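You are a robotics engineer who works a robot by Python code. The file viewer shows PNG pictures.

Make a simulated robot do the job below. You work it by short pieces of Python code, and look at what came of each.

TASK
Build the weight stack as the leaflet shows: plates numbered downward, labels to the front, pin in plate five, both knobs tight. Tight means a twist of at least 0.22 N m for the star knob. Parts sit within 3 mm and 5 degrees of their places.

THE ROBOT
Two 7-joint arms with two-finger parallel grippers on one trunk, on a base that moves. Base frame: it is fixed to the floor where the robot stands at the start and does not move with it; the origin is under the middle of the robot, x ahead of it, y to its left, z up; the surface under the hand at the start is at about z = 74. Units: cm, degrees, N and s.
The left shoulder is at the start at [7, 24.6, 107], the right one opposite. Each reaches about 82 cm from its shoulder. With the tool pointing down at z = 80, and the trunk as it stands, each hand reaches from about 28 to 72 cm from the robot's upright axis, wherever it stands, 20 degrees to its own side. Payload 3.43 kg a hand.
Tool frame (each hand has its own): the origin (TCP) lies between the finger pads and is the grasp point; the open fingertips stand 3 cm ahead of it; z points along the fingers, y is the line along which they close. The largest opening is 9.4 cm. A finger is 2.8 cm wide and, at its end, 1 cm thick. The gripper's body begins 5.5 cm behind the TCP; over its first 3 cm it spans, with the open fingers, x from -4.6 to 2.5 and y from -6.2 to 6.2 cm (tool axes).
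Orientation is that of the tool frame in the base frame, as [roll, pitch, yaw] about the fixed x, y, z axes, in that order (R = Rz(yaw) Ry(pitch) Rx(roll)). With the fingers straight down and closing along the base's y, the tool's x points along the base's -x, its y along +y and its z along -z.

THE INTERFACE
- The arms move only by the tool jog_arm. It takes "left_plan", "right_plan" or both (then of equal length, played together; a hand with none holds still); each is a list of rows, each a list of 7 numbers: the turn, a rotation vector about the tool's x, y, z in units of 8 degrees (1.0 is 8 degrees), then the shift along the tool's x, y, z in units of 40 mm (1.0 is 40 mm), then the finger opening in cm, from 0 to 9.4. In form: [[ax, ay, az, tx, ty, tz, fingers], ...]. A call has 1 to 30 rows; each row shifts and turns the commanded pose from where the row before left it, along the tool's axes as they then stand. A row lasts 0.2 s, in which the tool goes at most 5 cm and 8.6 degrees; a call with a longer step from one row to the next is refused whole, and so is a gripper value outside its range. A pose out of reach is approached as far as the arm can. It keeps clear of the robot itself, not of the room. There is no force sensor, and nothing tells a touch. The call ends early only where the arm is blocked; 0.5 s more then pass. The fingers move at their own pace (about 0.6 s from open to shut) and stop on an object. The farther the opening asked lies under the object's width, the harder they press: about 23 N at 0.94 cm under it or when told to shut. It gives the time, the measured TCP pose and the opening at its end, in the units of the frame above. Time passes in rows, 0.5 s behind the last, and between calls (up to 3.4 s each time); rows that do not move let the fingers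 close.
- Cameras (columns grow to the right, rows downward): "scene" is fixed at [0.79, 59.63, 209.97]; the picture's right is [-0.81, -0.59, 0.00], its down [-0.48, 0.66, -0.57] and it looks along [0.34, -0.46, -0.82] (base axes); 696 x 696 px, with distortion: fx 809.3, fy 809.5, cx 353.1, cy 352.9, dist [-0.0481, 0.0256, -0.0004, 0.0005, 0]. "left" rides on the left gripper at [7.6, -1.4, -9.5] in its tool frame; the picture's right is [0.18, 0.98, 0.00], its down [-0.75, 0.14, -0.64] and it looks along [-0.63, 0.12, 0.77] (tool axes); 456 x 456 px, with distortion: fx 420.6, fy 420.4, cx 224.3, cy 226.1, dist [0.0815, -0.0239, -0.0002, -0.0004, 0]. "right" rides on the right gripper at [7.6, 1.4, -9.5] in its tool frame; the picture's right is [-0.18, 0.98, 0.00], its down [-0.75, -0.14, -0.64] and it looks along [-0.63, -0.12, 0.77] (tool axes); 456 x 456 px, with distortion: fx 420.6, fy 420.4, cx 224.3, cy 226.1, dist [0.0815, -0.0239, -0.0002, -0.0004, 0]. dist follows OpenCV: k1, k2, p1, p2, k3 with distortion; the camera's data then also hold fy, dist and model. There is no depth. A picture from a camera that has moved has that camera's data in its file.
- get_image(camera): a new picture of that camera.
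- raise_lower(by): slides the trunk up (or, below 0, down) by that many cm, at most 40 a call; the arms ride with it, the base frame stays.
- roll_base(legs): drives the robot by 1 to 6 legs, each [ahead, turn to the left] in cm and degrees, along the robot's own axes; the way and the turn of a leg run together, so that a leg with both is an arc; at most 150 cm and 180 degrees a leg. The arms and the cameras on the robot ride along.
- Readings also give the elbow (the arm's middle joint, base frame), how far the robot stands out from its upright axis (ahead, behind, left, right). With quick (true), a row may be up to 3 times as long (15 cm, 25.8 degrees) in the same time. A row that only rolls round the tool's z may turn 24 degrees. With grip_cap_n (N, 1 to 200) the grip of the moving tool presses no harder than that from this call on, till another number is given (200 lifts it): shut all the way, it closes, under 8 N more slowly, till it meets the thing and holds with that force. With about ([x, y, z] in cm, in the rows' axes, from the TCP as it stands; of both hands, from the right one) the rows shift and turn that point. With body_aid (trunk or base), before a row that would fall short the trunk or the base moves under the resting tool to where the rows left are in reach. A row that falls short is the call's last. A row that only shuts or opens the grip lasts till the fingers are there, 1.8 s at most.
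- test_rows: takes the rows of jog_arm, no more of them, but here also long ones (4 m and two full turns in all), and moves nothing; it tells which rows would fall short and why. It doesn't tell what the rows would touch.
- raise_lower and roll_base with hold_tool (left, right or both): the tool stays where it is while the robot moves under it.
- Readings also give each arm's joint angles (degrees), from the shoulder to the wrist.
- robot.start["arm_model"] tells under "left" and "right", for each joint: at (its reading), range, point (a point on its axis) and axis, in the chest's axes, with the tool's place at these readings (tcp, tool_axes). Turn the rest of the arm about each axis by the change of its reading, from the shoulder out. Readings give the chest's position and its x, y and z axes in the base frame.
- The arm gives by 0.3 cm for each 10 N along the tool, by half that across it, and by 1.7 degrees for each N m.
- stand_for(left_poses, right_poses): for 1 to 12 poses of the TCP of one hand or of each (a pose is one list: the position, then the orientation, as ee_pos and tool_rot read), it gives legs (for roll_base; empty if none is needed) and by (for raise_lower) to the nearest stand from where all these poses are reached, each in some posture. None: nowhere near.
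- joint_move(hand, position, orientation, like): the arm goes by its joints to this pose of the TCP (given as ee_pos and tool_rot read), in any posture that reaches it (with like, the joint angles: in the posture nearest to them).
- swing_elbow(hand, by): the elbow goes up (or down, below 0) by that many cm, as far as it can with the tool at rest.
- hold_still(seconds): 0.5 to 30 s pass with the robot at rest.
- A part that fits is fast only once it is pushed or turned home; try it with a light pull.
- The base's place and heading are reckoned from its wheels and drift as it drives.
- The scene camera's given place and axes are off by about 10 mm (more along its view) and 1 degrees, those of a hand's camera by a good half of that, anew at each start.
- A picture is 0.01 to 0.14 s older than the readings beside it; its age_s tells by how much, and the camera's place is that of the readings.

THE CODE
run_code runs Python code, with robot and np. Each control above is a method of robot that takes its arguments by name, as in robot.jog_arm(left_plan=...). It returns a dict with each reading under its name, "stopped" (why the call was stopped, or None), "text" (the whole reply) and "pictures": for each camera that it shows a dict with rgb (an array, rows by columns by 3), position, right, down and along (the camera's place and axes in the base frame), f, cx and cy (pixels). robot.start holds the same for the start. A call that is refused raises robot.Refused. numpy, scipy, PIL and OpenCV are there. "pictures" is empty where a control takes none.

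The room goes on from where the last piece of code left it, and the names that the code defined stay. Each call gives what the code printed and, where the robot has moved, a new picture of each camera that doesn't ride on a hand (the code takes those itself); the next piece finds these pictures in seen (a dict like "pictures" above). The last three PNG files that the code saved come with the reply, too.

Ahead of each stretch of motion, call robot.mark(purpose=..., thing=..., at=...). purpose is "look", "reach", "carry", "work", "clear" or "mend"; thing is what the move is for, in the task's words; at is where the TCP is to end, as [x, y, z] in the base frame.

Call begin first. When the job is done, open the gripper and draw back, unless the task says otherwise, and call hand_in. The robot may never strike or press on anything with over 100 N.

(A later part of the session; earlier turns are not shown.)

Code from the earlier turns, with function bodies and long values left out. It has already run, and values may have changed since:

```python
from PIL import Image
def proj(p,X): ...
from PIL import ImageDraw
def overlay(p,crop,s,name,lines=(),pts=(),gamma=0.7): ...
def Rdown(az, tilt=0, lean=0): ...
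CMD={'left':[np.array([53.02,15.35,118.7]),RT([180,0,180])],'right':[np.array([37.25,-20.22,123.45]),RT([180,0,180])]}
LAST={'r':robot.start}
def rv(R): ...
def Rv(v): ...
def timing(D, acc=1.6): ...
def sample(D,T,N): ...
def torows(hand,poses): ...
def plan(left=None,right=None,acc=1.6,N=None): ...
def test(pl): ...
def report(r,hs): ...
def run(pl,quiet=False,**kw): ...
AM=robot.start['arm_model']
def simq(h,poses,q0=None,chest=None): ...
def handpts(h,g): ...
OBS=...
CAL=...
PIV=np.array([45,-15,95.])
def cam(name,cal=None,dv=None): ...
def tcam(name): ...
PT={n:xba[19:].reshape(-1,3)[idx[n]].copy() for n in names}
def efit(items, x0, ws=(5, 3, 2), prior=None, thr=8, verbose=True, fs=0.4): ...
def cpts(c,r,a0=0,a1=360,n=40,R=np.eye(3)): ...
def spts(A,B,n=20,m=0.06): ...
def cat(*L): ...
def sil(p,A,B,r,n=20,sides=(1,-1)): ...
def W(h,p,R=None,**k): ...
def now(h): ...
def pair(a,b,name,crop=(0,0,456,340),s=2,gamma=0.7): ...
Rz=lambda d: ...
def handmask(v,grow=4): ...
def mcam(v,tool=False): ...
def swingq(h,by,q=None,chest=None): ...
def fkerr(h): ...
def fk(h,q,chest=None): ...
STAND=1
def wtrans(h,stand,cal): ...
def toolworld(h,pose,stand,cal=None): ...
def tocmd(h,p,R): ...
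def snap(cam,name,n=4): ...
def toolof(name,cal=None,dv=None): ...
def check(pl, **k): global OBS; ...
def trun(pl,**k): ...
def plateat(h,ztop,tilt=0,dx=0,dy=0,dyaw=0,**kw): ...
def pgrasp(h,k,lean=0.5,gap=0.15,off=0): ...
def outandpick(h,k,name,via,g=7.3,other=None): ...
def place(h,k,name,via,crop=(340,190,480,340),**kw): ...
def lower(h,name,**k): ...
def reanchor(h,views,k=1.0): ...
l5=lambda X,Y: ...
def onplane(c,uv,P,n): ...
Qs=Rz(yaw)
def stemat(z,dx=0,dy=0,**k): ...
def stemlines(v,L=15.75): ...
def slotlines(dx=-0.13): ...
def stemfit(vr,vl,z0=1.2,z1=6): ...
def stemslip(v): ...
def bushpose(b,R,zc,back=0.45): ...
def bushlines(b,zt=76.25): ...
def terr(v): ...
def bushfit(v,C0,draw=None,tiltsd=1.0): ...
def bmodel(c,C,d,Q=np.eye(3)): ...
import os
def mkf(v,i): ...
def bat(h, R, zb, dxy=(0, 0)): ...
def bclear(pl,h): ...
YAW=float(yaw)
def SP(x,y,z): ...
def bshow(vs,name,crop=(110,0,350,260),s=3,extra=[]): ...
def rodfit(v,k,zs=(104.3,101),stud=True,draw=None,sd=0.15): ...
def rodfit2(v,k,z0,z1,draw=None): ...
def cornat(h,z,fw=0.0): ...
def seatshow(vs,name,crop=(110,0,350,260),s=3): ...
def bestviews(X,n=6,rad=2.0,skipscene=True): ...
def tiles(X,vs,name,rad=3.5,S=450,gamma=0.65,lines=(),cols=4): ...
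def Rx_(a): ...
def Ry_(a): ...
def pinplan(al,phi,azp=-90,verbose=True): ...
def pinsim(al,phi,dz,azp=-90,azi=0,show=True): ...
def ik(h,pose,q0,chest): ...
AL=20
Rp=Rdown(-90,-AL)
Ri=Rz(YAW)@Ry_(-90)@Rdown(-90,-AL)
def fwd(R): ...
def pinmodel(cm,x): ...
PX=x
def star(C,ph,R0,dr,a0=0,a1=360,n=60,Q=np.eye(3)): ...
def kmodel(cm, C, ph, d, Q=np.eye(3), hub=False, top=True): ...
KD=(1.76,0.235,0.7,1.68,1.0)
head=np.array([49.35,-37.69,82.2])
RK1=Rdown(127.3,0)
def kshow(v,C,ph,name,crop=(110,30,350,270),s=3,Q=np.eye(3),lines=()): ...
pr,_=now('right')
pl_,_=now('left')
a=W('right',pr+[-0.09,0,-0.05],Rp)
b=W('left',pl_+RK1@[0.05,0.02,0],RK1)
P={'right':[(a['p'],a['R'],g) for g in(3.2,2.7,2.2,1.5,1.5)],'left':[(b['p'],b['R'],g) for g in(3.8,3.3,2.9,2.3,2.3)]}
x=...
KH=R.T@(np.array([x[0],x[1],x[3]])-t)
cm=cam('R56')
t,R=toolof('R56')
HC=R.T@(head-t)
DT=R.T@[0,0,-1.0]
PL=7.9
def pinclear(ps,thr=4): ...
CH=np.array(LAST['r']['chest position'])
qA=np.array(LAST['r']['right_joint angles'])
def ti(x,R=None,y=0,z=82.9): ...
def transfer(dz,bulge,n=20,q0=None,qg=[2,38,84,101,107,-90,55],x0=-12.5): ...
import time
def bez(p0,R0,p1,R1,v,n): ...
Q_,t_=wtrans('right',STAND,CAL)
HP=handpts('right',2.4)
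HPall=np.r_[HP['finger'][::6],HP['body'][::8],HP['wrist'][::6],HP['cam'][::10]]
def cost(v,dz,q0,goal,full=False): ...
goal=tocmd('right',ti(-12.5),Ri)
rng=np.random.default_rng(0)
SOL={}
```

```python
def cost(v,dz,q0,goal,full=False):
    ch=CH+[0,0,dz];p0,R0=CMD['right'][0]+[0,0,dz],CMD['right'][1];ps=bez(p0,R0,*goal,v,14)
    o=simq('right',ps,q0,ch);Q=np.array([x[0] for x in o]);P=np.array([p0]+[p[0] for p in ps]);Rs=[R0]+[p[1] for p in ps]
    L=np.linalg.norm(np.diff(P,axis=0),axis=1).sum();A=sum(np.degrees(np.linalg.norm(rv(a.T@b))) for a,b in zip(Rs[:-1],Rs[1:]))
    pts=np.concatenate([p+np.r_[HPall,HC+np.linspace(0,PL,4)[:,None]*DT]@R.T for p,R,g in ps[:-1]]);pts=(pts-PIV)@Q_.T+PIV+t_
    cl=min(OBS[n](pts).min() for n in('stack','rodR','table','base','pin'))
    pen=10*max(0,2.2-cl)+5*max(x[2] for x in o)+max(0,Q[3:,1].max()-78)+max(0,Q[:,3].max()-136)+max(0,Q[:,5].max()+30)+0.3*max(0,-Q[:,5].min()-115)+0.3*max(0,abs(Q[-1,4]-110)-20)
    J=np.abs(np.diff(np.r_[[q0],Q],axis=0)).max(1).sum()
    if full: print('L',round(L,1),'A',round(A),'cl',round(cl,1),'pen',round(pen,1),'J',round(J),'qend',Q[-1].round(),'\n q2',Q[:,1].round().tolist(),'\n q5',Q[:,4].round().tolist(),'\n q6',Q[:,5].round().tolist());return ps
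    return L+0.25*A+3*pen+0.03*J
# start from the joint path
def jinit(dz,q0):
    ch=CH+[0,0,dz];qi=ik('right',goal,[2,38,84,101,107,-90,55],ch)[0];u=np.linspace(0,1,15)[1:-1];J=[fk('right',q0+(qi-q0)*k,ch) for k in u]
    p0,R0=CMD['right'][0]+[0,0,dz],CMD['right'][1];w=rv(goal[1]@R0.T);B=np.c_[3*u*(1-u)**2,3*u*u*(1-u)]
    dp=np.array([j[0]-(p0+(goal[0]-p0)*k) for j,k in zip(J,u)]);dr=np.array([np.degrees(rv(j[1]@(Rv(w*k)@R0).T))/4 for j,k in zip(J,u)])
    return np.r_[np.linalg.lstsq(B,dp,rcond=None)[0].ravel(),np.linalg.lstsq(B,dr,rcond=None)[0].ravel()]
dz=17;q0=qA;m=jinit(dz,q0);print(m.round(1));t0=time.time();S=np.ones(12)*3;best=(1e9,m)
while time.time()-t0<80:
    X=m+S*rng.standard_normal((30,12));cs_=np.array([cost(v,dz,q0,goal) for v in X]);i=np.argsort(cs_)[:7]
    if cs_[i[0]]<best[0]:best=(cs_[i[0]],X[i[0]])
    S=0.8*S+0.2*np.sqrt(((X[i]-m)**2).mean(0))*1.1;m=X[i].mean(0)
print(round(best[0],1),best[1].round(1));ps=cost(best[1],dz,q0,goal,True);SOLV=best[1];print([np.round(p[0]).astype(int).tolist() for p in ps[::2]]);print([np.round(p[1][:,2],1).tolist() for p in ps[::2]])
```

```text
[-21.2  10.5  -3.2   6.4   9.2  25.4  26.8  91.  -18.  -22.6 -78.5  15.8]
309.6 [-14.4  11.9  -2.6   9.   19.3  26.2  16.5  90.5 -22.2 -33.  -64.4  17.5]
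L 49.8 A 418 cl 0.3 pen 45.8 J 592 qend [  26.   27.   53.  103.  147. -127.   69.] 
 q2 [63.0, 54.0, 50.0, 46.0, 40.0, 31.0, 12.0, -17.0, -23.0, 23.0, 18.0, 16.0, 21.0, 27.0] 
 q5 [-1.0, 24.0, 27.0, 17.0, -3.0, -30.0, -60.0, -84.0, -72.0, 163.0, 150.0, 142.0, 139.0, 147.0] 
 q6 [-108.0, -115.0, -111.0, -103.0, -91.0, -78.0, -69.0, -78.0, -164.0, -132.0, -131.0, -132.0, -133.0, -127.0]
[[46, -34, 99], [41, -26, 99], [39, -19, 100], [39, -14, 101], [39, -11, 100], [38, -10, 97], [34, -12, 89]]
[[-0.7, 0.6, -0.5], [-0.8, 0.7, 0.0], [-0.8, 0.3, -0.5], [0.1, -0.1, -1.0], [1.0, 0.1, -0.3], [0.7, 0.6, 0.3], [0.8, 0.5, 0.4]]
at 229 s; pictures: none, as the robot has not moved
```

```python
for dz in (14,17):
    for qg in ([2,38,84,101,-73,90,-125],[20,38,62,101,-50,100,-120],[-12,40,100,101,-85,85,-128]):
        ps=transfer(dz,[0,0,0],qg=qg);print('   rot',round(sum(np.degrees(np.linalg.norm(rv(a[1].T@b[1]))) for a,b in zip(ps[:-1],ps[1:]))),[np.round(p[1][:,2],1).tolist() for p in ps[::4]])
```

```text
14 qi [ -31.   34.  118.  110. -139.   69. -171.] rows end [ -42.   28.  130.  110. -149.   59. -161.] err 0.01 q4max 123.0 maxstep 25.0
   path [[50, -37, 97], [51, -32, 91], [50, -24, 85], [46, -16, 82], [41, -10, 82], [37, -11, 83], [33, -13, 83]]
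  pin near {'stack': (-2.75, 10), 'table': (2.05, 8), 'base': (1.18, 8), 'rodR': (3.6, 7), 'rodL': (-0.44, 11)}
right 20 rows; near: {('finger', 'stack'): (-2.9, 9), ('body', 'stack'): (-2.88, 8), ('finger', 'rodR'): (-0.57, 8), ('body', 'rodR'): (-0.6, 10), ('wrist', 'stack'): (-0.76, 9), ('wrist', 'rodR'): (1.43, 9), ('finger', 'base'): (3.31, 10), ('cam', 'stack'): (-1.17, 11), ('fore', 'stack'): (3.67, 10), ('body', 'stemhead'): (3.16, 9), ('cam', 'rodR'): (0.59, 11), ('finger', 'rodL'): (1.38, 11), ('body', 'base'): (3.01, 11), ('cam', 'base'): (3.18, 13), ('body', 'table'): (3.74, 13)}
  q end [ -42.42   27.91  130.    109.54 -148.85   58.86 -160.9 ] elbow [ -0.   -44.8  100.13] max ik err 0.01
   rot 132 [[0.0, 0.4, -0.9], [0.1, 0.5, -0.9], [0.2, 0.8, -0.6], [0.5, 0.8, -0.2], [0.9, 0.5, 0.0]]
14 qi [ -34.   33.  120.  110. -141.   67. -169.] rows end [ -47.   24.  135.  110. -155.   55. -155.] err 0.01 q4max 123.0 maxstep 24.0
   path [[50, -37, 97], [51, -32, 91], [50, -24, 85], [46, -15, 82], [41, -10, 82], [37, -10, 83], [33, -13, 83]]
  pin near {'stack': (-2.84, 10), 'table': (2.03, 8), 'base': (1.06, 8), 'rodR': (3.62, 7), 'rodL': (-0.58, 11)}
right 20 rows; near: {('finger', 'stack'): (-2.9, 8), ('finger', 'rodR'): (-0.7, 8), ('body', 'stack'): (-2.88, 10), ('body', 'rodR'): (-0.67, 7), ('wrist', 'stack'): (-1.12, 9), ('wrist', 'rodR'): (1.12, 9), ('body', 'stemhead'): (2.95, 9), ('finger', 'base'): (3.35, 9), ('cam', 'rodR'): (0.15, 11), ('finger', 'rodL'): (1.06, 11), ('cam', 'stack'): (-1.61, 11), ('fore', 'stack'): (3.42, 10), ('body', 'base'): (3.1, 11), ('cam', 'base'): (3.21, 13), ('body', 'table'): (3.85, 13)}
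  q end [ -47.08   24.05  135.35  109.54 -155.11   54.75 -154.78] elbow [ -1.93 -43.09 100.96] max ik err 0.01
   rot 133 [[0.0, 0.4, -0.9], [0.1, 0.5, -0.9], [0.2, 0.8, -0.6], [0.5, 0.8, -0.2], [0.9, 0.5, 0.0]]
14 qi [ -31.   35.  117.  110. -139.   69. -172.] rows end [ -41.   29.  128.  110. -147.   60. -163.] err 0.01 q4max 123.0 maxstep 26.0
   path [[50, -37, 97], [51, -32, 91], [50, -25, 85], [46, -16, 82], [41, -10, 82], [37, -11, 83], [33, -13, 83]]
  pin near {'stack': (-2.8, 10), 'table': (2.06, 8), 'base': (1.22, 8), 'rodR': (3.6, 7), 'rodL': (-0.33, 11)}
right 20 rows; near: {('finger', 'stack'): (-2.9, 8), ('body', 'stack'): (-2.9, 8), ('finger', 'rodR'): (-0.5, 8), ('body', 'rodR'): (-0.69, 10), ('wrist', 'stack'): (-0.67, 9), ('wrist', 'rodR'): (1.5, 9), ('finger', 'base'): (3.3, 10), ('cam', 'stack'): (-1.12, 12), ('fore', 'stack'): (3.73, 10), ('body', 'stemhead'): (3.21, 9), ('cam', 'rodR'): (0.69, 11), ('finger', 'rodL'): (1.44, 11), ('body', 'base'): (2.99, 11), ('cam', 'base'): (3.17, 13), ('body', 'table'): (3.72, 13)}
  q end [ -40.84   29.04  128.2   109.53 -147.08   60.27 -162.69] elbow [  0.64 -45.3   99.88] max ik err 0.01
   rot 132 [[0.0, 0.4, -0.9], [0.1, 0.5, -0.9], [0.2, 0.8, -0.6], [0.5, 0.8, -0.2], [0.9, 0.5, 0.0]]
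17 qi [ -27.   33.  115.  103. -140.   72. -169.] rows end [ -34.   29.  123.  103. -146.   66. -163.] err 0.02 q4max 123.0 maxstep 25.0
   path [[50, -37, 100], [52, -33, 94], [51, -25, 88], [48, -17, 84], [43, -12, 83], [38, -11, 83], [33, -13, 83]]
  pin near {'stack': (-2.81, 13), 'base': (3.71, 10), 'rodL': (-0.25, 14)}
right 20 rows; near: {('finger', 'stack'): (-2.9, 10), ('body', 'rodR'): (-0.69, 8), ('body', 'stack'): (-2.9, 10), ('finger', 'rodR'): (-0.43, 9), ('wrist', 'rodR'): (1.31, 10), ('wrist', 'stack'): (-1.12, 10), ('body', 'stemhead'): (2.08, 10), ('cam', 'stack'): (-0.93, 12), ('cam', 'rodR'): (0.99, 12), ('finger', 'rodL'): (1.31, 12), ('fore', 'stack'): (3.47, 10), ('body', 'base'): (3.66, 12)}
  q end [ -34.47   29.21  123.49  102.52 -145.75   65.88 -162.95] elbow [  2.91 -45.32 101.33] max ik err 0.02
   rot 127 [[0.0, 0.4, -0.9], [0.1, 0.5, -0.9], [0.3, 0.8, -0.6], [0.6, 0.8, -0.2], [0.9, 0.5, -0.0]]
17 qi [ -25.   34.  112.  103. -138.   74. -171.] rows end [ -26.   33.  114.  103. -139.   73. -170.] err 0.02 q4max 123.0 maxstep 20.0
   path [[50, -37, 100], [52, -33, 94], [51, -26, 88], [48, -17, 84], [43, -12, 83], [38, -12, 83], [33, -14, 83]]
  pin near {'stack': (-2.89, 13), 'base': (3.71, 10), 'rodL': (-0.03, 14)}
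right 20 rows; near: {('finger', 'stack'): (-2.9, 9), ('body', 'rodR'): (-0.73, 10), ('body', 'stack'): (-2.89, 9), ('finger', 'rodR'): (-0.72, 9), ('wrist', 'rodR'): (1.61, 10), ('wrist', 'stack'): (-0.78, 10), ('cam', 'stack'): (-0.53, 12), ('body', 'stemhead'): (2.25, 10), ('cam', 'rodR'): (1.37, 12), ('finger', 'rodL'): (1.56, 12), ('fore', 'stack'): (3.74, 10), ('body', 'base'): (3.58, 12), ('cam', 'base'): (3.99, 13)}
  q end [ -26.17   33.08  113.69  102.52 -139.11   73.14 -169.89] elbow [  6.22 -46.98 100.46] max ik err 0.02
   rot 126 [[0.0, 0.4, -0.9], [0.1, 0.5, -0.9], [0.3, 0.8, -0.6], [0.6, 0.8, -0.2], [0.9, 0.5, -0.0]]
17 qi [ -26.   33.  114.  103. -139.   73. -170.] rows end [ -30.   31.  119.  103. -142.   69. -167.] err 0.02 q4max 123.0 maxstep 26.0
   path [[50, -37, 100], [52, -33, 94], [51, -25, 88], [48, -17, 84], [43, -12, 83], [38, -11, 83], [33, -14, 83]]
  pin near {'stack': (-2.84, 13), 'base': (3.7, 10), 'rodL': (-0.18, 14)}
right 20 rows; near: {('finger', 'stack'): (-2.9, 11), ('body', 'rodR'): (-0.63, 8), ('body', 'stack'): (-2.89, 11), ('finger', 'rodR'): (-0.56, 9), ('wrist', 'rodR'): (1.43, 10), ('wrist', 'stack'): (-0.99, 10), ('cam', 'stack'): (-0.78, 12), ('body', 'stemhead'): (2.14, 10), ('cam', 'rodR'): (1.14, 12), ('finger', 'rodL'): (1.4, 12), ('fore', 'stack'): (3.57, 10), ('body', 'base'): (3.63, 12), ('cam', 'base'): (4.0, 13)}
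  q end [ -30.46   31.3   118.72  102.53 -142.23   69.41 -166.54] elbow [  4.53 -46.22 100.87] max ik err 0.02
   rot 127 [[0.0, 0.4, -0.9], [0.1, 0.5, -0.9], [0.3, 0.8, -0.6], [0.6, 0.8, -0.2], [0.9, 0.5, -0.0]]
at 229 s; pictures: none, as the robot has not moved
```

```python
RG=np.array(AM['right']['range'])
def cost(v,dz,q0,goal,full=False,n=14):
    ch=CH+[0,0,dz];p0,R0=CMD['right'][0]+[0,0,dz],CMD['right'][1];ps=bez(p0,R0,*goal,v,n)
    o=simq('right',ps,q0,ch);Q=np.array([x[0] for x in o]);P=np.array([p0]+[p[0] for p in ps]);Rs=[R0]+[p[1] for p in ps]
    L=np.linalg.norm(np.diff(P,axis=0),axis=1).sum();A=sum(np.degrees(np.linalg.norm(rv(a.T@b))) for a,b in zip(Rs[:-1],Rs[1:]))
    pts=np.concatenate([p+np.r_[HPall,HC+np.linspace(0,PL,4)[:,None]*DT]@R.T for p,R,g in ps[:-1]]);pts=(pts-PIV)@Q_.T+PIV+t_
    cl=min(OBS[n](pts).min() for n in('stack','rodR','table','base','pin'))
    mg=np.minimum(Q-RG[:,0],RG[:,1]-Q).min(0)
    pen=10*max(0,2.2-cl)+5*max(x[2] for x in o)+max(0,Q[4:,1].max()-78)+0.5*np.maximum(0,np.array([15,15,15,6,15,25,15])-mg).sum()
    D=np.abs(np.diff(np.r_[[q0],Q],axis=0)).max(1);J=D.sum();pen+=0.3*max(0,D.max()-24)
    if full: print('L',round(L,1),'A',round(A),'cl',round(cl,1),'pen',round(pen,1),'J',round(J),'elbow',o[-1][1].round());print(Q.round().astype(int));return ps
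    return L+0.25*A+3*pen+0.03*J
def search(dz,q0,goal,m,T=45,s=3.5):
    t0=time.time();S=np.ones(12)*s;best=(1e9,m)
    while time.time()-t0<T:
        X=m+S*rng.standard_normal((30,12));cs_=np.array([cost(v,dz,q0,goal) for v in X]);i=np.argsort(cs_)[:7]
        if cs_[i[0]]<best[0]:best=(cs_[i[0]],X[i[0]])
        S=0.8*S+0.2*np.sqrt(((X[i]-m)**2).mean(0))*1.1;m=X[i].mean(0)
    print(round(best[0],1),best[1].round(1));ps=cost(best[1],dz,q0,goal,True);print([np.round(p[0]).astype(int).tolist() for p in ps[::2]]);return best[1]
Ri=Rz(YAW)@Rx_(12)@Ry_(-90)@Rdown(-90,-AL);goal=tocmd('right',ti(-12.5),Ri)
V1=search(18,qA,goal,np.array([-4,0,-6,-4,-3,0,5,0,0,3,0,0.]),50)
V2=search(18,swingq('right',-14,qA,CH),goal,np.array([-4,0,-6,-4,-3,0,0,0,0,0,0,0.]),50)
```

```text
100.6 [ -7.2  -1.7 -11.9  -5.4  -2.1  -1.    6.6  12.2  11.3  14.5  24.    6.1]
L 37.8 A 162 cl 2.3 pen 5.1 J 235 elbow [ 10. -47. 100.]
[[  98   83   64  122  -50  -77  -47]
 [  93   81   62  120  -44  -74  -59]
 [  88   79   60  117  -38  -70  -68]
 [  83   77   58  115  -32  -67  -76]
 [  79   75   58  114  -28  -63  -83]
 [  75   75   57  115  -25  -57  -88]
 [  71   76   57  117  -25  -48  -94]
 [  67   77   57  122  -27  -36 -100]
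 [  61   78   57  127  -30  -19 -110]
 [  38   78   75  132  -37    0 -122]
 [   5   74   99  134  -55   22 -132]
 [  -6   63  101  130  -80   45 -142]
 [ -14   49  101  118 -109   65 -152]
 [ -17   33  104   96 -141   84 -161]]
[[47, -36, 98], [42, -34, 93], [39, -31, 89], [36, -27, 87], [34, -24, 86], [33, -20, 85], [32, -16, 84]]
172.7 [ -7.6   2.3 -10.6 -10.8   2.1  -4.  -20.1   5.   -2.   -4.3   7.6 -15. ]
L 38.0 A 138 cl 2.6 pen 31.7 J 172 elbow [ 33. -38. 102.]
[[  24   73  144  133  -75 -105   -6]
 [  25   66  133  139  -87 -119   13]
 [  25   59  122  141  -94 -133   30]
 [  23   52  113  140 -100 -145   45]
 [  20   47  106  139 -104 -155   57]
 [  17   43  100  137 -111 -160   65]
 [  15   39   94  134 -121 -161   70]
 [  16   37   86  131 -131 -159   75]
 [  18   34   78  128 -140 -157   79]
 [  20   31   71  124 -150 -156   84]
 [  23   28   63  119 -159 -154   89]
 [  30   23   52  113 -158 -160  102]
 [  34   17   43  105 -160 -164  113]
 [  40   11   33   97 -164 -164  120]]
[[47, -36, 98], [42, -32, 93], [37, -28, 89], [34, -24, 87], [31, -21, 85], [30, -18, 84], [31, -15, 83]]
at 229 s; pictures: none, as the robot has not moved
```

```python
robot.mark(purpose='carry',thing='pin',at=[round(float(v),1) for v in tocmd('right',ti(-4.9),Ri)[0]])
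ch0=np.array(LAST['r']['chest position']);e0={h:fkerr(h) for h in CMD}
r=robot.raise_lower(by=17);LAST['r']=r;print(r['text'])
for h in CMD: CMD[h][0]=CMD[h][0]+[0,0,17]
report(r,CMD.keys());print(e0,{h:fkerr(h) for h in CMD})
snap('right','R57');snap('left','L57');snap('scene','S57');print(terr('R57'),terr('L57'))
pair(cam('R57'),cam('L57'),'a.png',(100,0,350,270),3)
```

```text
clock: 231.4
left_ee_pos: [60.36, 2.88, 94.39]
left_tool_rot: [179.9, -0.2, 127.8]
left_width: 3.22
left_joint angles: [117.0, 21.3, 38.4, 99.4, -49.6, -57.4, 21.5]
left_elbow: [44.2, 23.61, 134.36]
right_ee_pos: [49.9, -37.82, 100.65]
right_tool_rot: [179.9, 19.9, -89.7]
right_width: 2.41
right_joint angles: [96.2, 83.8, 73.9, 123.3, -54.5, -82.6, -32.8]
right_elbow: [21.89, -62.36, 123.9]
trunk travel left (down, up): [-82.0, 2.0]
robot x, y, heading: [10.69, -8.79, -1.9]
stands out: [54.9, 27.2, 40.9, 59.9]
chest position: [10.69, -8.95, 123.94]
chest axes: [[0.9995, -0.0311, -0.0005], [0.0311, 0.9995, 0.0002], [0.0005, -0.0002, 1.0]]
left pos [60.36  2.88 94.39] err [0.28 0.18 0.11] rot err [0.22 0.04 0.09] w 3.22 elbow [44.2, 23.61, 134.36] q [117.0, 21.3, 38.4, 99.4, -49.6, -57.4, 21.5]
right pos [ 49.9  -37.82 100.65] err [0.13 0.   0.  ] rot err [-0.1   0.09 -0.08] w 2.41 elbow [21.89, -62.36, 123.9] q [96.2, 83.8, 73.9, 123.3, -54.5, -82.6, -32.8]
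clock 231.4 stopped None chest [10.69, -8.95, 123.94]
{'left': array([0.15, 0.05, 0.18]), 'right': array([ 0.08, -0.17,  0.03])} {'left': array([0.16, 0.03, 0.12]), 'right': array([ 0.09, -0.12, -0.01])}
[ 0.08 -0.11 -0.04] [0.21 0.08 0.14]
at 231 s; pictures: scene, a.png
```

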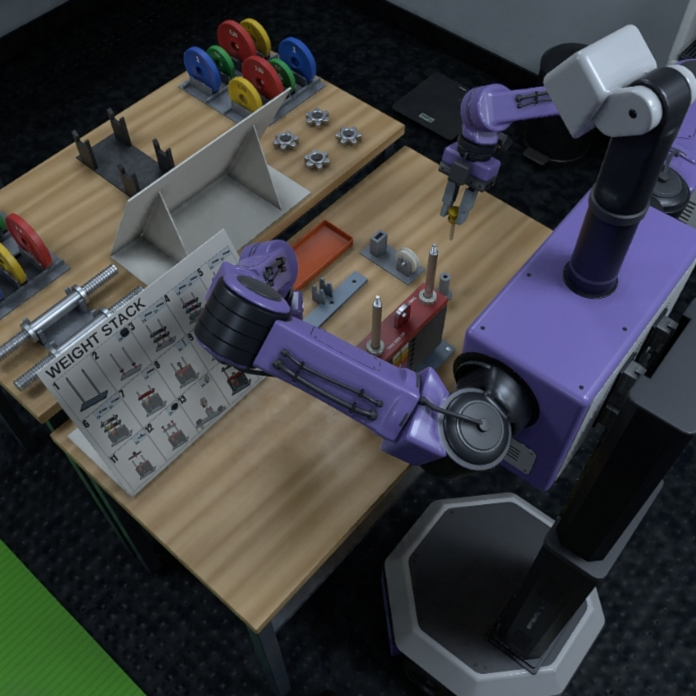

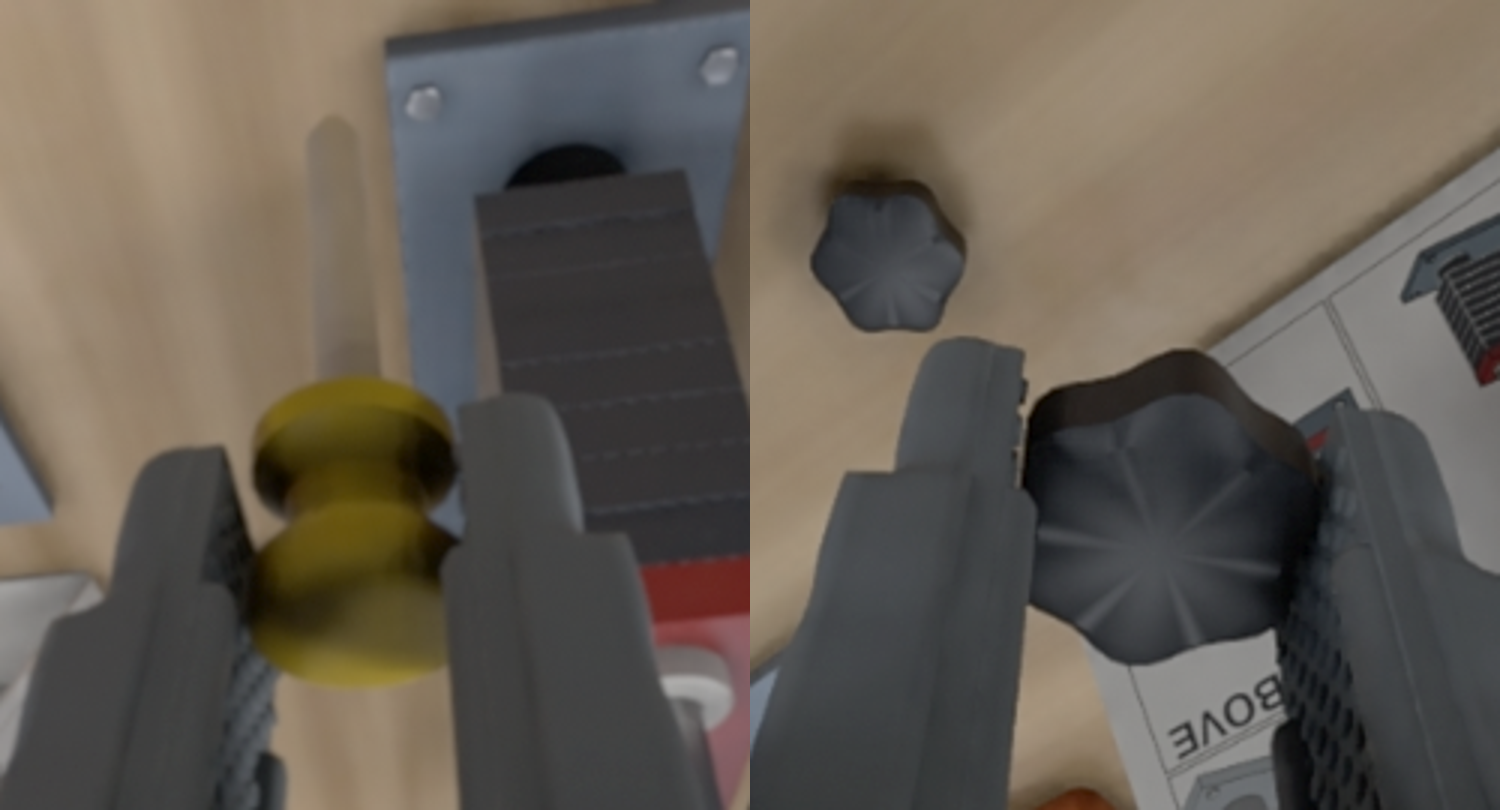

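```python
t,R=toolof('R57');H0=t+R@HC;d0=R@DT;cm=cam('R57');cs_=cam('S57')
def pinl(H,d,L,col='red',r=0.38):
    z=-d;x=np.cross([0.3,1,0.2],z);x/=np.linalg.norm(x);Q=np.c_[x,np.cross(z,x),z]
    return [(cpts(H+d*a,r_,0,370,30,Q)[0],col) for a,r_ in((-0.33,1.256),(2.15,1.168),(L-0.3,r),(L,0.2))]+[([H,H+d*L],'lime')]
overlay(cm,(160,20,280,240),5,'a.png',lines=pinl(H0,d0,7.7));uv=proj(cs_,H0+3*d0).astype(int)
overlay(cs_,(uv[0]-15,uv[1]-25,uv[0]+15,uv[1]+25),20,'b.png',lines=pinl(H0,d0,7.7),gamma=1.0)
overlay(cs_,(uv[0]-15,uv[1]-25,uv[0]+15,uv[1]+25),20,'c.png',gamma=1.0);print(uv)
Image.fromarray(np.hstack([np.array(Image.open('b.png')),np.array(Image.open('c.png'))])).save('b.png');os.remove('c.png')
```

```text
[452 222]
at 231 s; pictures: a.png, b.png
```

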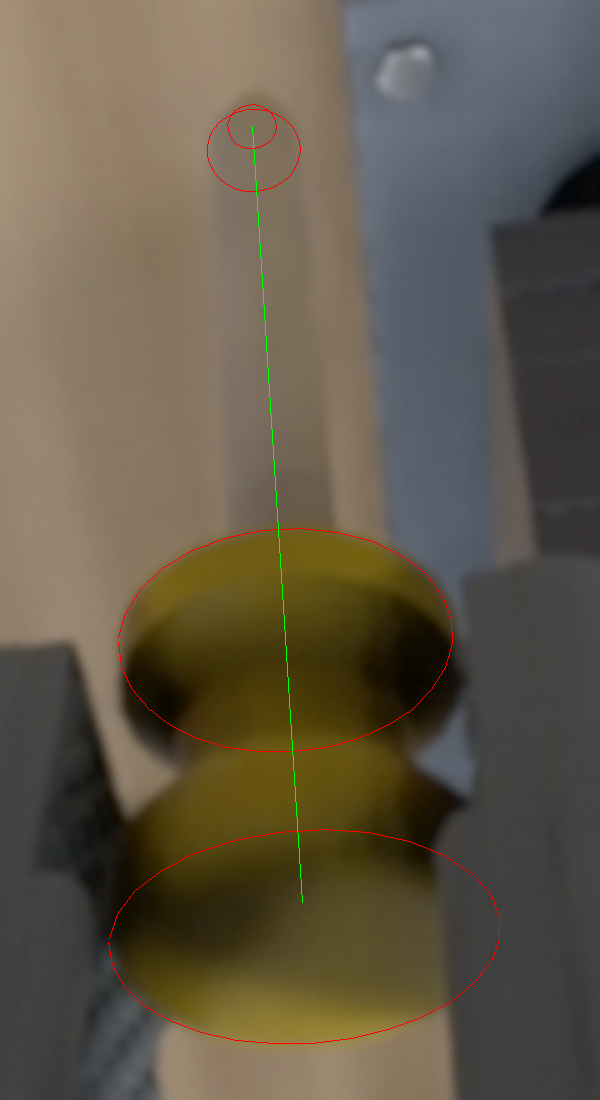

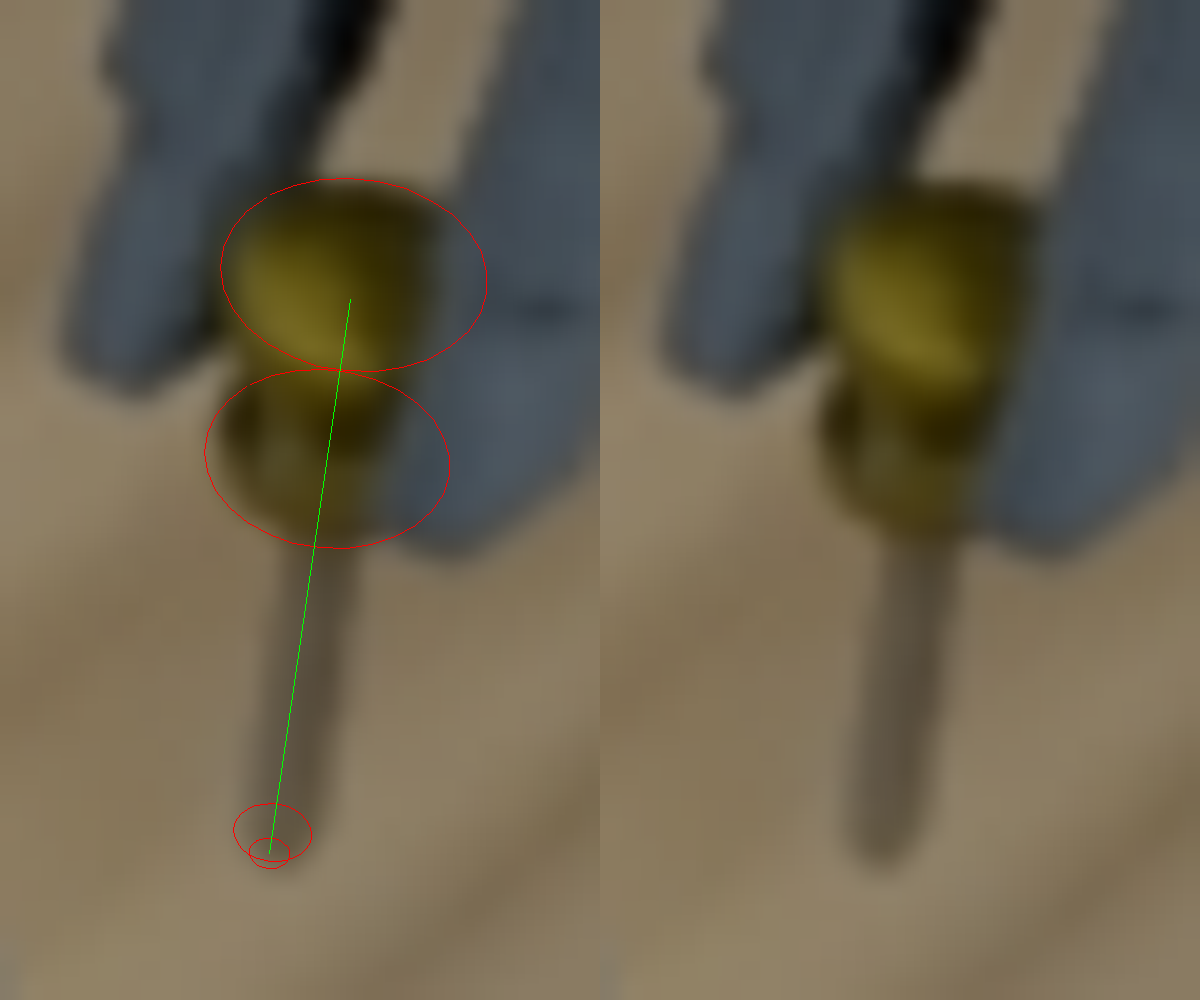

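```python
PL=7.85;CH=np.array(LAST['r']['chest position']);qA=np.array(LAST['r']['right_joint angles'])
def rowsof(v,goal,n=22):
    p0,R0=CMD['right'];w=rv(goal[1]@R0.T);u=np.linspace(0,1,n+1)[1:];u=0.45*u+0.55*u*u*(3-2*u);out=[]
    for k in u:
        b1=3*k*(1-k)**2;b2=3*k*k*(1-k)
        out.append((p0+(goal[0]-p0)*k+b1*v[0:3]+b2*v[3:6],Rv(np.radians(4*(b1*v[6:9]+b2*v[9:12])))@Rv(w*k)@R0,1.5))
    return out
for phi in (0,12,20):
    Ri=Rz(YAW)@Rx_(phi)@Ry_(-90)@Rdown(-90,-AL);goal=tocmd('right',ti(-12.0),Ri)
    for k in (0,0.35,0.7,1.0):
        v=V1.copy();v[6:]*=k;ps=rowsof(v,goal,24)+[(*tocmd('right',ti(x),Ri),1.5) for x in(-9,-7,-4.6)]
        o=simq('right',ps);tx=robot.test_rows(right_plan=torows('right',ps))['text']
        print(phi,k,o[23][0].round(),round(max(x[2] for x in o),2),tx[:200])
```

```text
0 0 [ -43.   23.  135.  103. -156.   57. -152.] 13.1 right hand would fall short: row 7, 8, 9, 10, 11, 12, 13, 14, 15, 16, 17, 18, 19, 20, 21, 22, 23, 24 (row 7: joint 4 at its end (1 is at the shoulder); short by 0.8 cm and 2.0 degrees; another posture
0 0.35 [ 154.  147.  -66.  103. -138.   73. -170.] 3.82 right hand would fall short: row 19 (row 19: joint 7 at its end (1 is at the shoulder); short by 0.5 cm and 2.0 degrees; another posture of the arm reaches the last pose; with body_aid the robot looks
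0 0.7 [ -47.   19.  139.  103. -163.   54. -147.] 8.79 every row is in reach
0 1.0 [ -25.   34.  113.  103. -138.   73. -171.] 0.02 every row is in reach
12 0 [ 160.  147.  -72.   99. -141.   81. -160.] 4.15 right hand would fall short: row 8, 9, 10, 11, 12, 13, 14, 15, 16, 17, 18, 19, 20, 21, 22, 23, 24 (row 8: joint 4 at its end (1 is at the shoulder); short by 1.9 cm and 5.0 degrees; another posture of
12 0.35 [ 160.  147.  -72.   99. -141.   80. -160.] 2.57 every row is in reach
12 0.7 [ -42.   21.  135.   99. -163.   62. -138.] 7.57 every row is in reach
12 1.0 [  -8.   35.   94.   99. -135.   91. -167.] 0.01 every row is in reach
20 0 [ 166.  147.  -79.   97. -141.   89. -156.] 3.23 right hand would fall short: row 8, 9, 10, 11, 12, 13, 14, 15, 16, 17, 18, 19, 20, 21, 23 (row 8: joint 4 at its end (1 is at the shoulder); short by 1.8 cm and 4.0 degrees; another posture of the arm
20 0.35 [ 167.  147.  -80.   97. -141.   89. -156.] 2.44 every row is in reach
20 0.7 [   8.   32.   75.   97. -133.  109. -169.] 0.02 every row is in reach
20 1.0 [ -38.   23.  131.   97. -161.   69. -135.] 0.02 every row is in reach
at 231 s; pictures: scene
```

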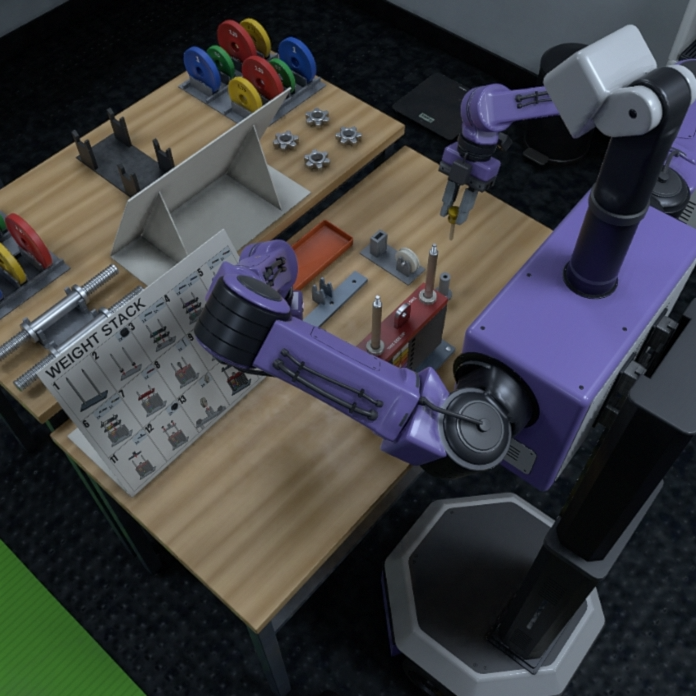

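```python
Ri=Rz(YAW)@Rx_(12)@Ry_(-90)@Rdown(-90,-AL);goal=tocmd('right',ti(-12.0),Ri)
fine=[(CMD['right'][0],CMD['right'][1],1.5)]+rowsof(V1,goal,200)
D=[(p,R,g,3.0,7.0) for p,R,g in fine];T=timing(D,0.7);ps=sample(D,T,int(np.ceil(T[-1])));print(len(ps))
P={'right':ps};pinclear(ps);check(P,thr=3.5);o=simq('right',ps);print(np.array([x[0] for x in o[::3]]).round().astype(int),max(x[2] for x in o))
tx=robot.test_rows(right_plan=torows('right',ps+[(*tocmd('right',ti(x),Ri),1.5) for x in(-8,-4.6)]))['text'] if len(ps)<=28 else test(P)['text'];print(tx)
```

```text
28
  pin near {'table': (3.76, 15), 'base': (3.52, 17), 'stack': (1.23, 25)}
right 28 rows; near: {}
  q end [  -1.15   35.04   85.82   99.21 -132.45   97.25 -171.51] elbow [ 15.76 -47.96  98.56] max ik err 0.02
[[  96   84   74  123  -54  -82  -34]
 [  91   83   70  122  -49  -78  -49]
 [  79   78   65  116  -34  -70  -73]
 [  66   77   62  119  -27  -46  -92]
 [  54   79   62  132  -38   -7 -112]
 [  30   74   74  136  -61   29 -126]
 [  19   61   74  131  -83   61 -143]
 [   9   49   77  119 -105   82 -159]
 [   3   38   82  105 -125   95 -169]
 [  -1   35   86   99 -132   97 -172]] 0.01627799247366399
every row is in reach
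at 231 s; pictures: scene
```

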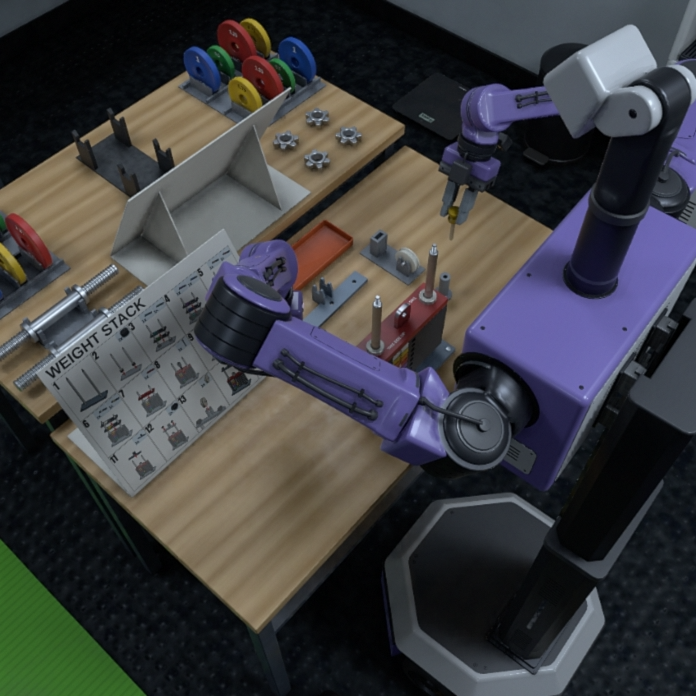

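```python
r=run(P)
snap('right','R58');snap('scene','S58')
def chanl(zs=(82.9,),col='cyan'):
    Q=Qs@Ry_(90);return [(cpts(SP(-2.9,0,z),0.5,0,370,30,Q)[0],col) for z in zs]+[([SP(-2.9,-10,z),SP(-2.9,10,z)],'yellow') for z in (82.5,84.1)]
def pshow2(v,name,crop=(150,0,290,140),s=6,L=PL):
    t,R=toolof(v);H=t+R@HC;d=R@DT;print(v,'head',Qs.T@(H-SP(0,0,0)),'tip',Qs.T@(H+L*d-SP(0,0,0)),'dir',np.degrees(Qs.T@d)[1:],'terr',terr(v))
    overlay(cam(v),crop,s,'t.png',lines=pinl(H,d,L)+chanl(),gamma=0.55);a=np.array(Image.open('t.png'));overlay(cam(v),crop,s,'t.png',gamma=0.55)
    Image.fromarray(np.hstack([a,np.array(Image.open('t.png'))])).save(name);os.remove('t.png')
pshow2('R58','a.png');overlay(cam('R58'),(0,0,456,340),2,'b.png',gamma=0.6)
```

```text
right pos [ 32.06 -14.55  82.75] err [-0.08 -0.41 -0.03] rot err [-0.15 -0.08  0.25] w 2.41 elbow [15.61, -48.34, 98.57] q [-1.0, 35.8, 85.8, 99.7, -132.3, 97.0, -171.4]
clock 237.4 stopped None chest [10.66, -8.93, 123.95]
R58 head [-11.99  -0.37  82.89] tip [-4.14 -0.33 82.89] dir [0.27 0.02] terr [-0.02 -0.37 -0.01]
at 237 s; pictures: scene, a.png, b.png
```

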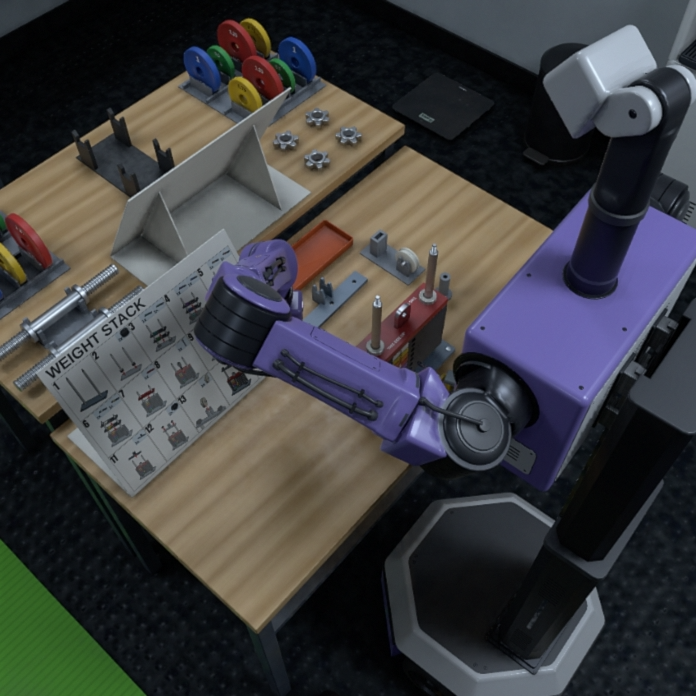

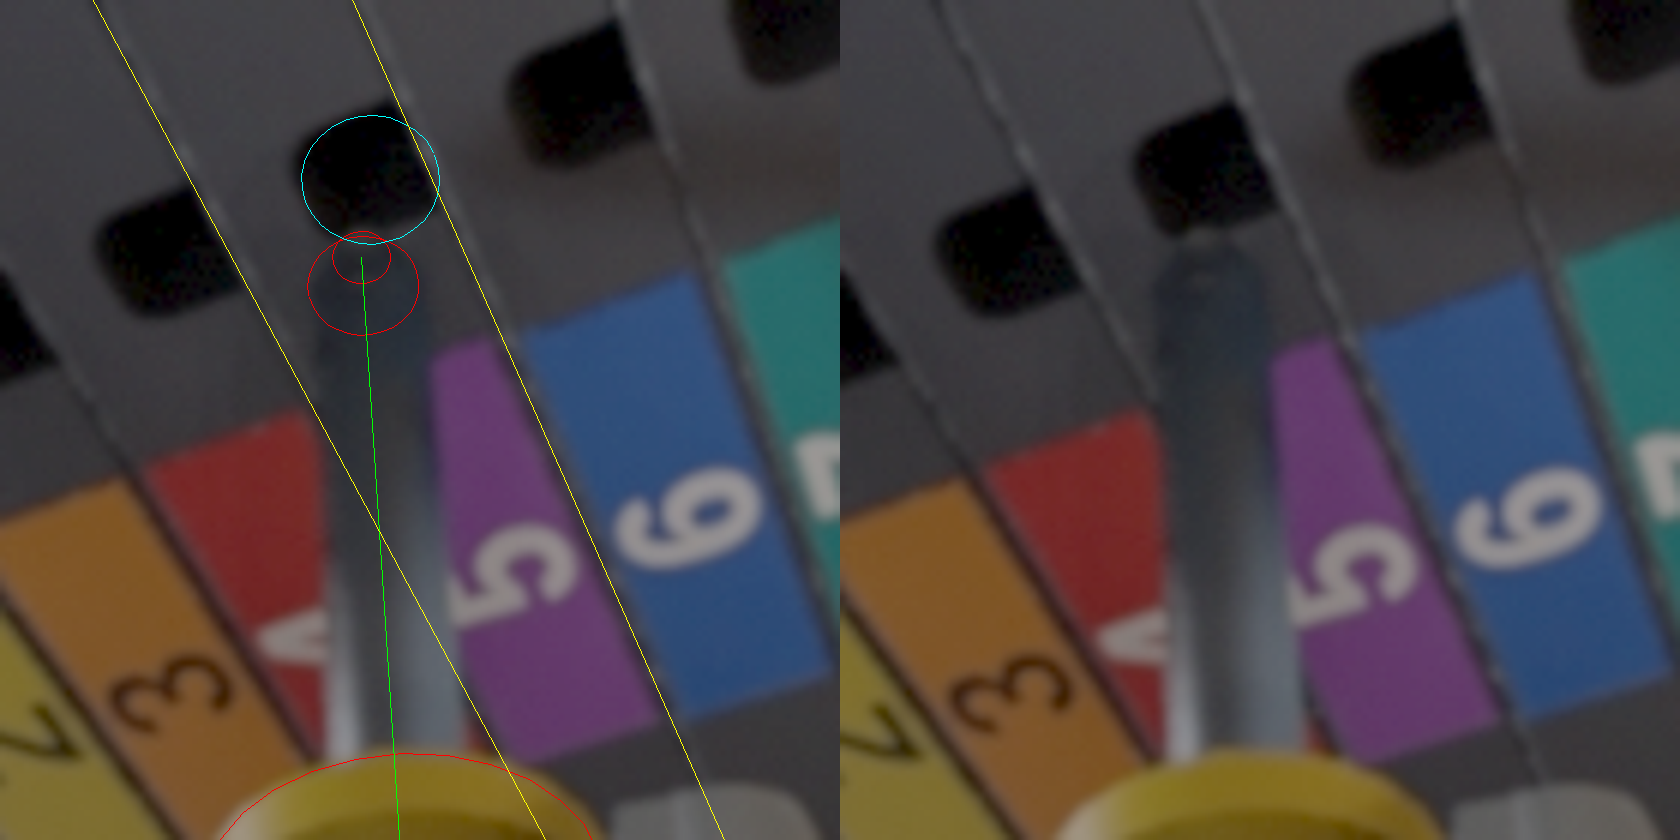

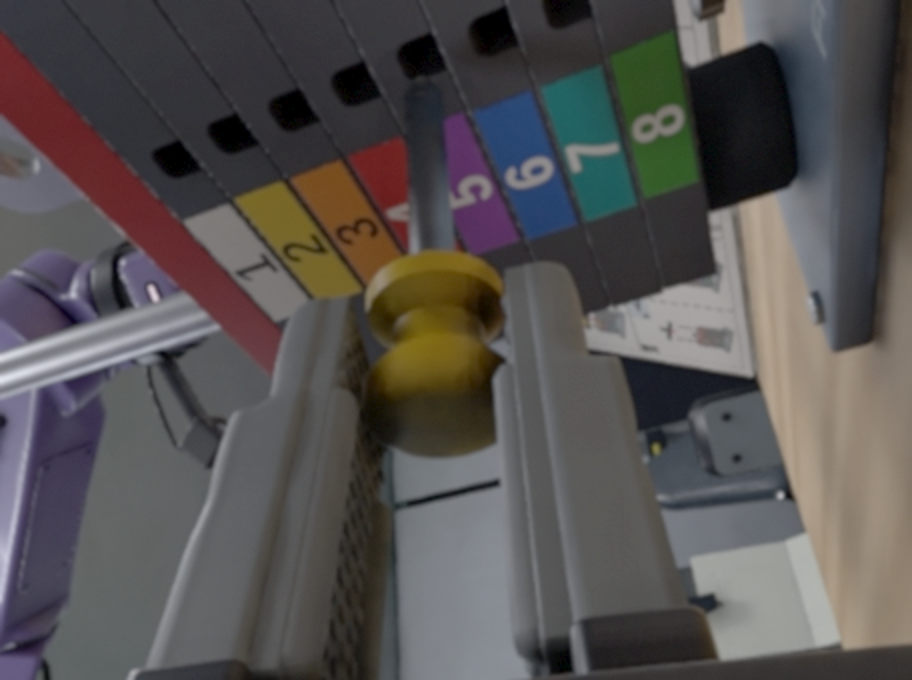

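```python
def facefit(v,ks=range(1,8),draw=None,x0=None):
    cm=mcam(v);t,R=toolof(v);m=handmask(v,2).copy();im=Image.fromarray(m.astype(np.uint8));dr=ImageDraw.Draw(im);H=t+R@HC;d=R@DT
    dr.line([tuple(proj(cm,H)),tuple(proj(cm,H+d*(PL+0.1)))],fill=0,width=26);uv=proj(cm,H+1.9*d);dr.ellipse([uv[0]-42,uv[1]-34,uv[0]+42,uv[1]+60],fill=0);cm['mask']=np.array(im)>0
    def f(x):
        o=[];S=lambda y,z:SP(-2.9+x[0],y+x[1],z+x[2])
        for k in ks:
            zb=82.5+(5-k)*1.6
            o+=[spts(S(-x[3],zb+0.12),S(-x[3],zb+0.65),4),spts(S(x[3],zb+0.12),S(x[3],zb+0.65),4),spts(S(-0.22,zb+x[4]),S(0.22,zb+x[4]),3),spts(S(-0.35,zb),S(0.35,zb),3)]
        return cat(*o)
    x=efit([(cm,f)],x0 if x0 is not None else [0,0,0,0.5,1.0],ws=(4,2.5,2),thr=2,prior=lambda x:[x[0]/0.15*0.3])
    if draw: overlay(cm,(60,0,320,110),6,draw,pts=[(X,'red') for X in f(x)[0]],gamma=0.5)
    return x
def pinfit(v,draw=None,L=(3.2,7.2)):
    cm=tcam(v)
    def f(x):
        H=HC+[0,x[0],0];d=DT+[0,x[1],0];d=d/np.linalg.norm(d);z=-d;xx=np.cross([0,1,0],z);xx/=np.linalg.norm(xx);Q=np.c_[xx,np.cross(z,xx),z];w=Q.T@(cm['position']-H);a=np.degrees(np.arctan2(w[1],w[0]))
        return cat(sil(cm,H+L[0]*d,H+L[1]*d,x[2],20),cpts(H+(2.15+x[3])*d,1.168,a-85,a+85,16,Q))
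    x=efit([(cm,f)],[0,0,0.38,0],ws=(3,2),thr=1.5)
    if draw: overlay(cm,(160,20,280,180),5,draw,pts=[(X,'red') for X in f(x)[0]],gamma=0.5)
    return x
FX=facefit('R58',draw='a.png');xp=pinfit('R58','b.png');xq=pinfit('R57')
t,R=toolof('R58');H=t+R@(HC+[0,xp[0],0]);d=R@(DT+[0,xp[1],0]);tip=Qs.T@(H+PL*d-SP(0,0,0));print('tip',tip,'channel',[-2.9+FX[0],FX[1],82.5+FX[2]+FX[4]/2],'dir',np.degrees(Qs.T@d)[1:])
```

```text
efit [-0.065, -0.087, -0.032, 0.475, 0.926] n [84] med 0.16
efit [0.012, 0.003, 0.4, 0.036] n [55] med 0.27
efit [0.011, 0.002, 0.372, 0.001] n [56] med 0.21
tip [-4.14 -0.32 82.85] channel [np.float64(-2.9652601161091474), np.float64(-0.08746394014384447), np.float64(82.93107624109379)] dir [ 0.31 -0.18]
at 237 s; pictures: a.png, b.png
```

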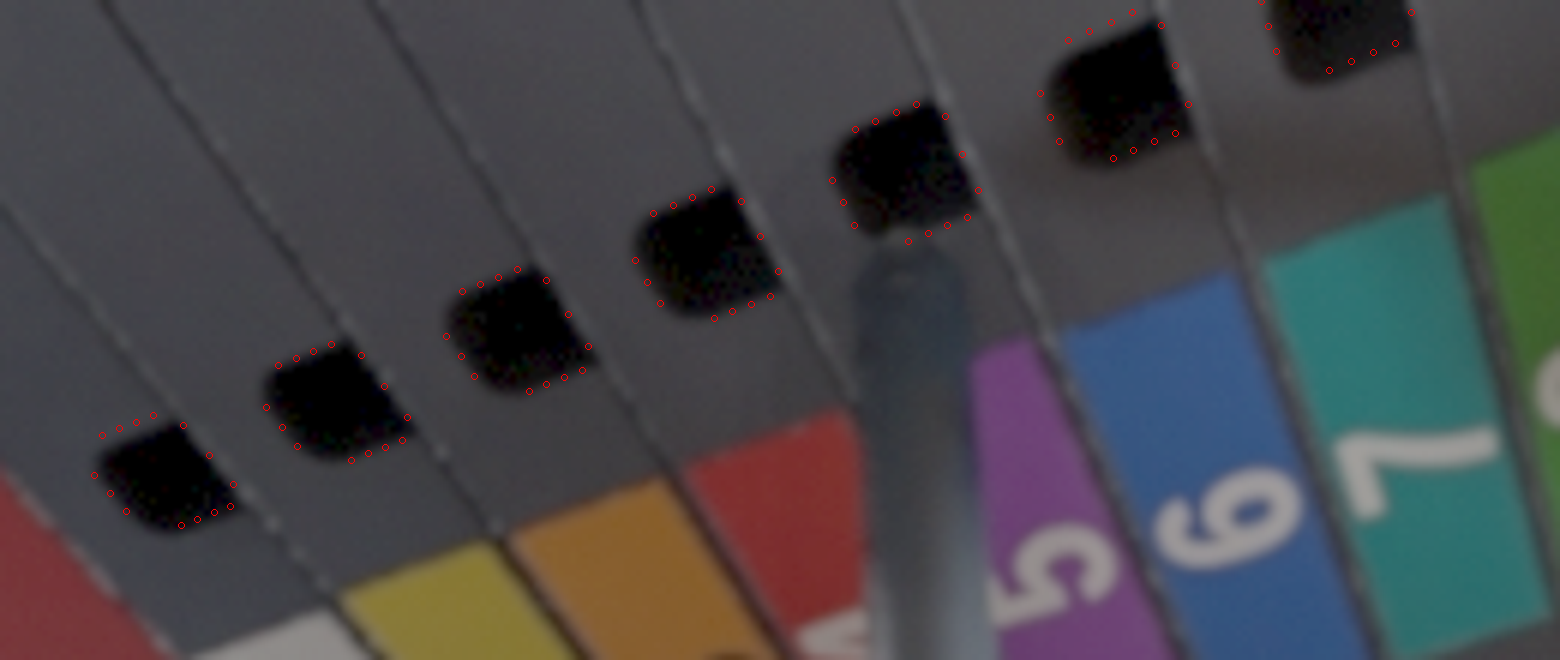

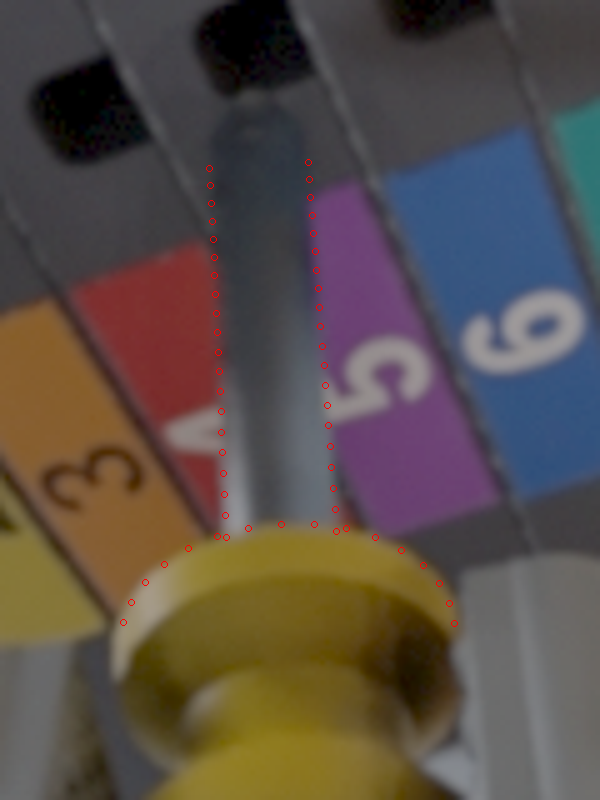

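```python
PO=np.array([0.22,0.07])
def pw(x,**k): return W('right',ti(x,Ri,PO[0],82.9+PO[1]),Ri,**k)
P=plan(right=[pw(-11.05,v=0.4)]);r=trun(P)
snap('right','R59');FX=facefit('R59',ks=range(1,7));xp=pinfit('R59');pshow2('R59','a.png')
t,R=toolof('R59');H=t+R@(HC+[0,xp[0],0]);d=R@(DT+[0,xp[1],0]);tip=Qs.T@(H+PL*d-SP(0,0,0));print('tip',tip,'channel',np.round([-2.9+FX[0],FX[1],82.5+FX[2]+FX[4]/2],2),'dir',np.degrees(Qs.T@d)[1:])
```

```text
right pos [ 33.17 -14.    82.91] err [ 0.06 -0.01  0.06] rot err [-0.05 -0.06  0.25] w 2.41 elbow [16.34, -48.37, 98.74] q [-0.7, 35.4, 87.0, 99.8, -131.0, 95.2, -170.7]
clock 238.5 stopped None chest [10.65, -8.93, 123.97]
efit [-0.05, -0.024, 0.039, 0.477, 0.93] n [77] med 0.2
efit [0.005, 0.005, 0.397, 0.033] n [52] med 0.21
R59 head [-11.     0.09  83.02] tip [-3.15  0.13 83.02] dir [ 0.27 -0.01] terr [ 0.04 -0.14  0.05]
tip [-3.15  0.14 82.98] channel [-2.95 -0.02 83.  ] dir [ 0.34 -0.3 ]
at 238 s; pictures: scene, a.png
```

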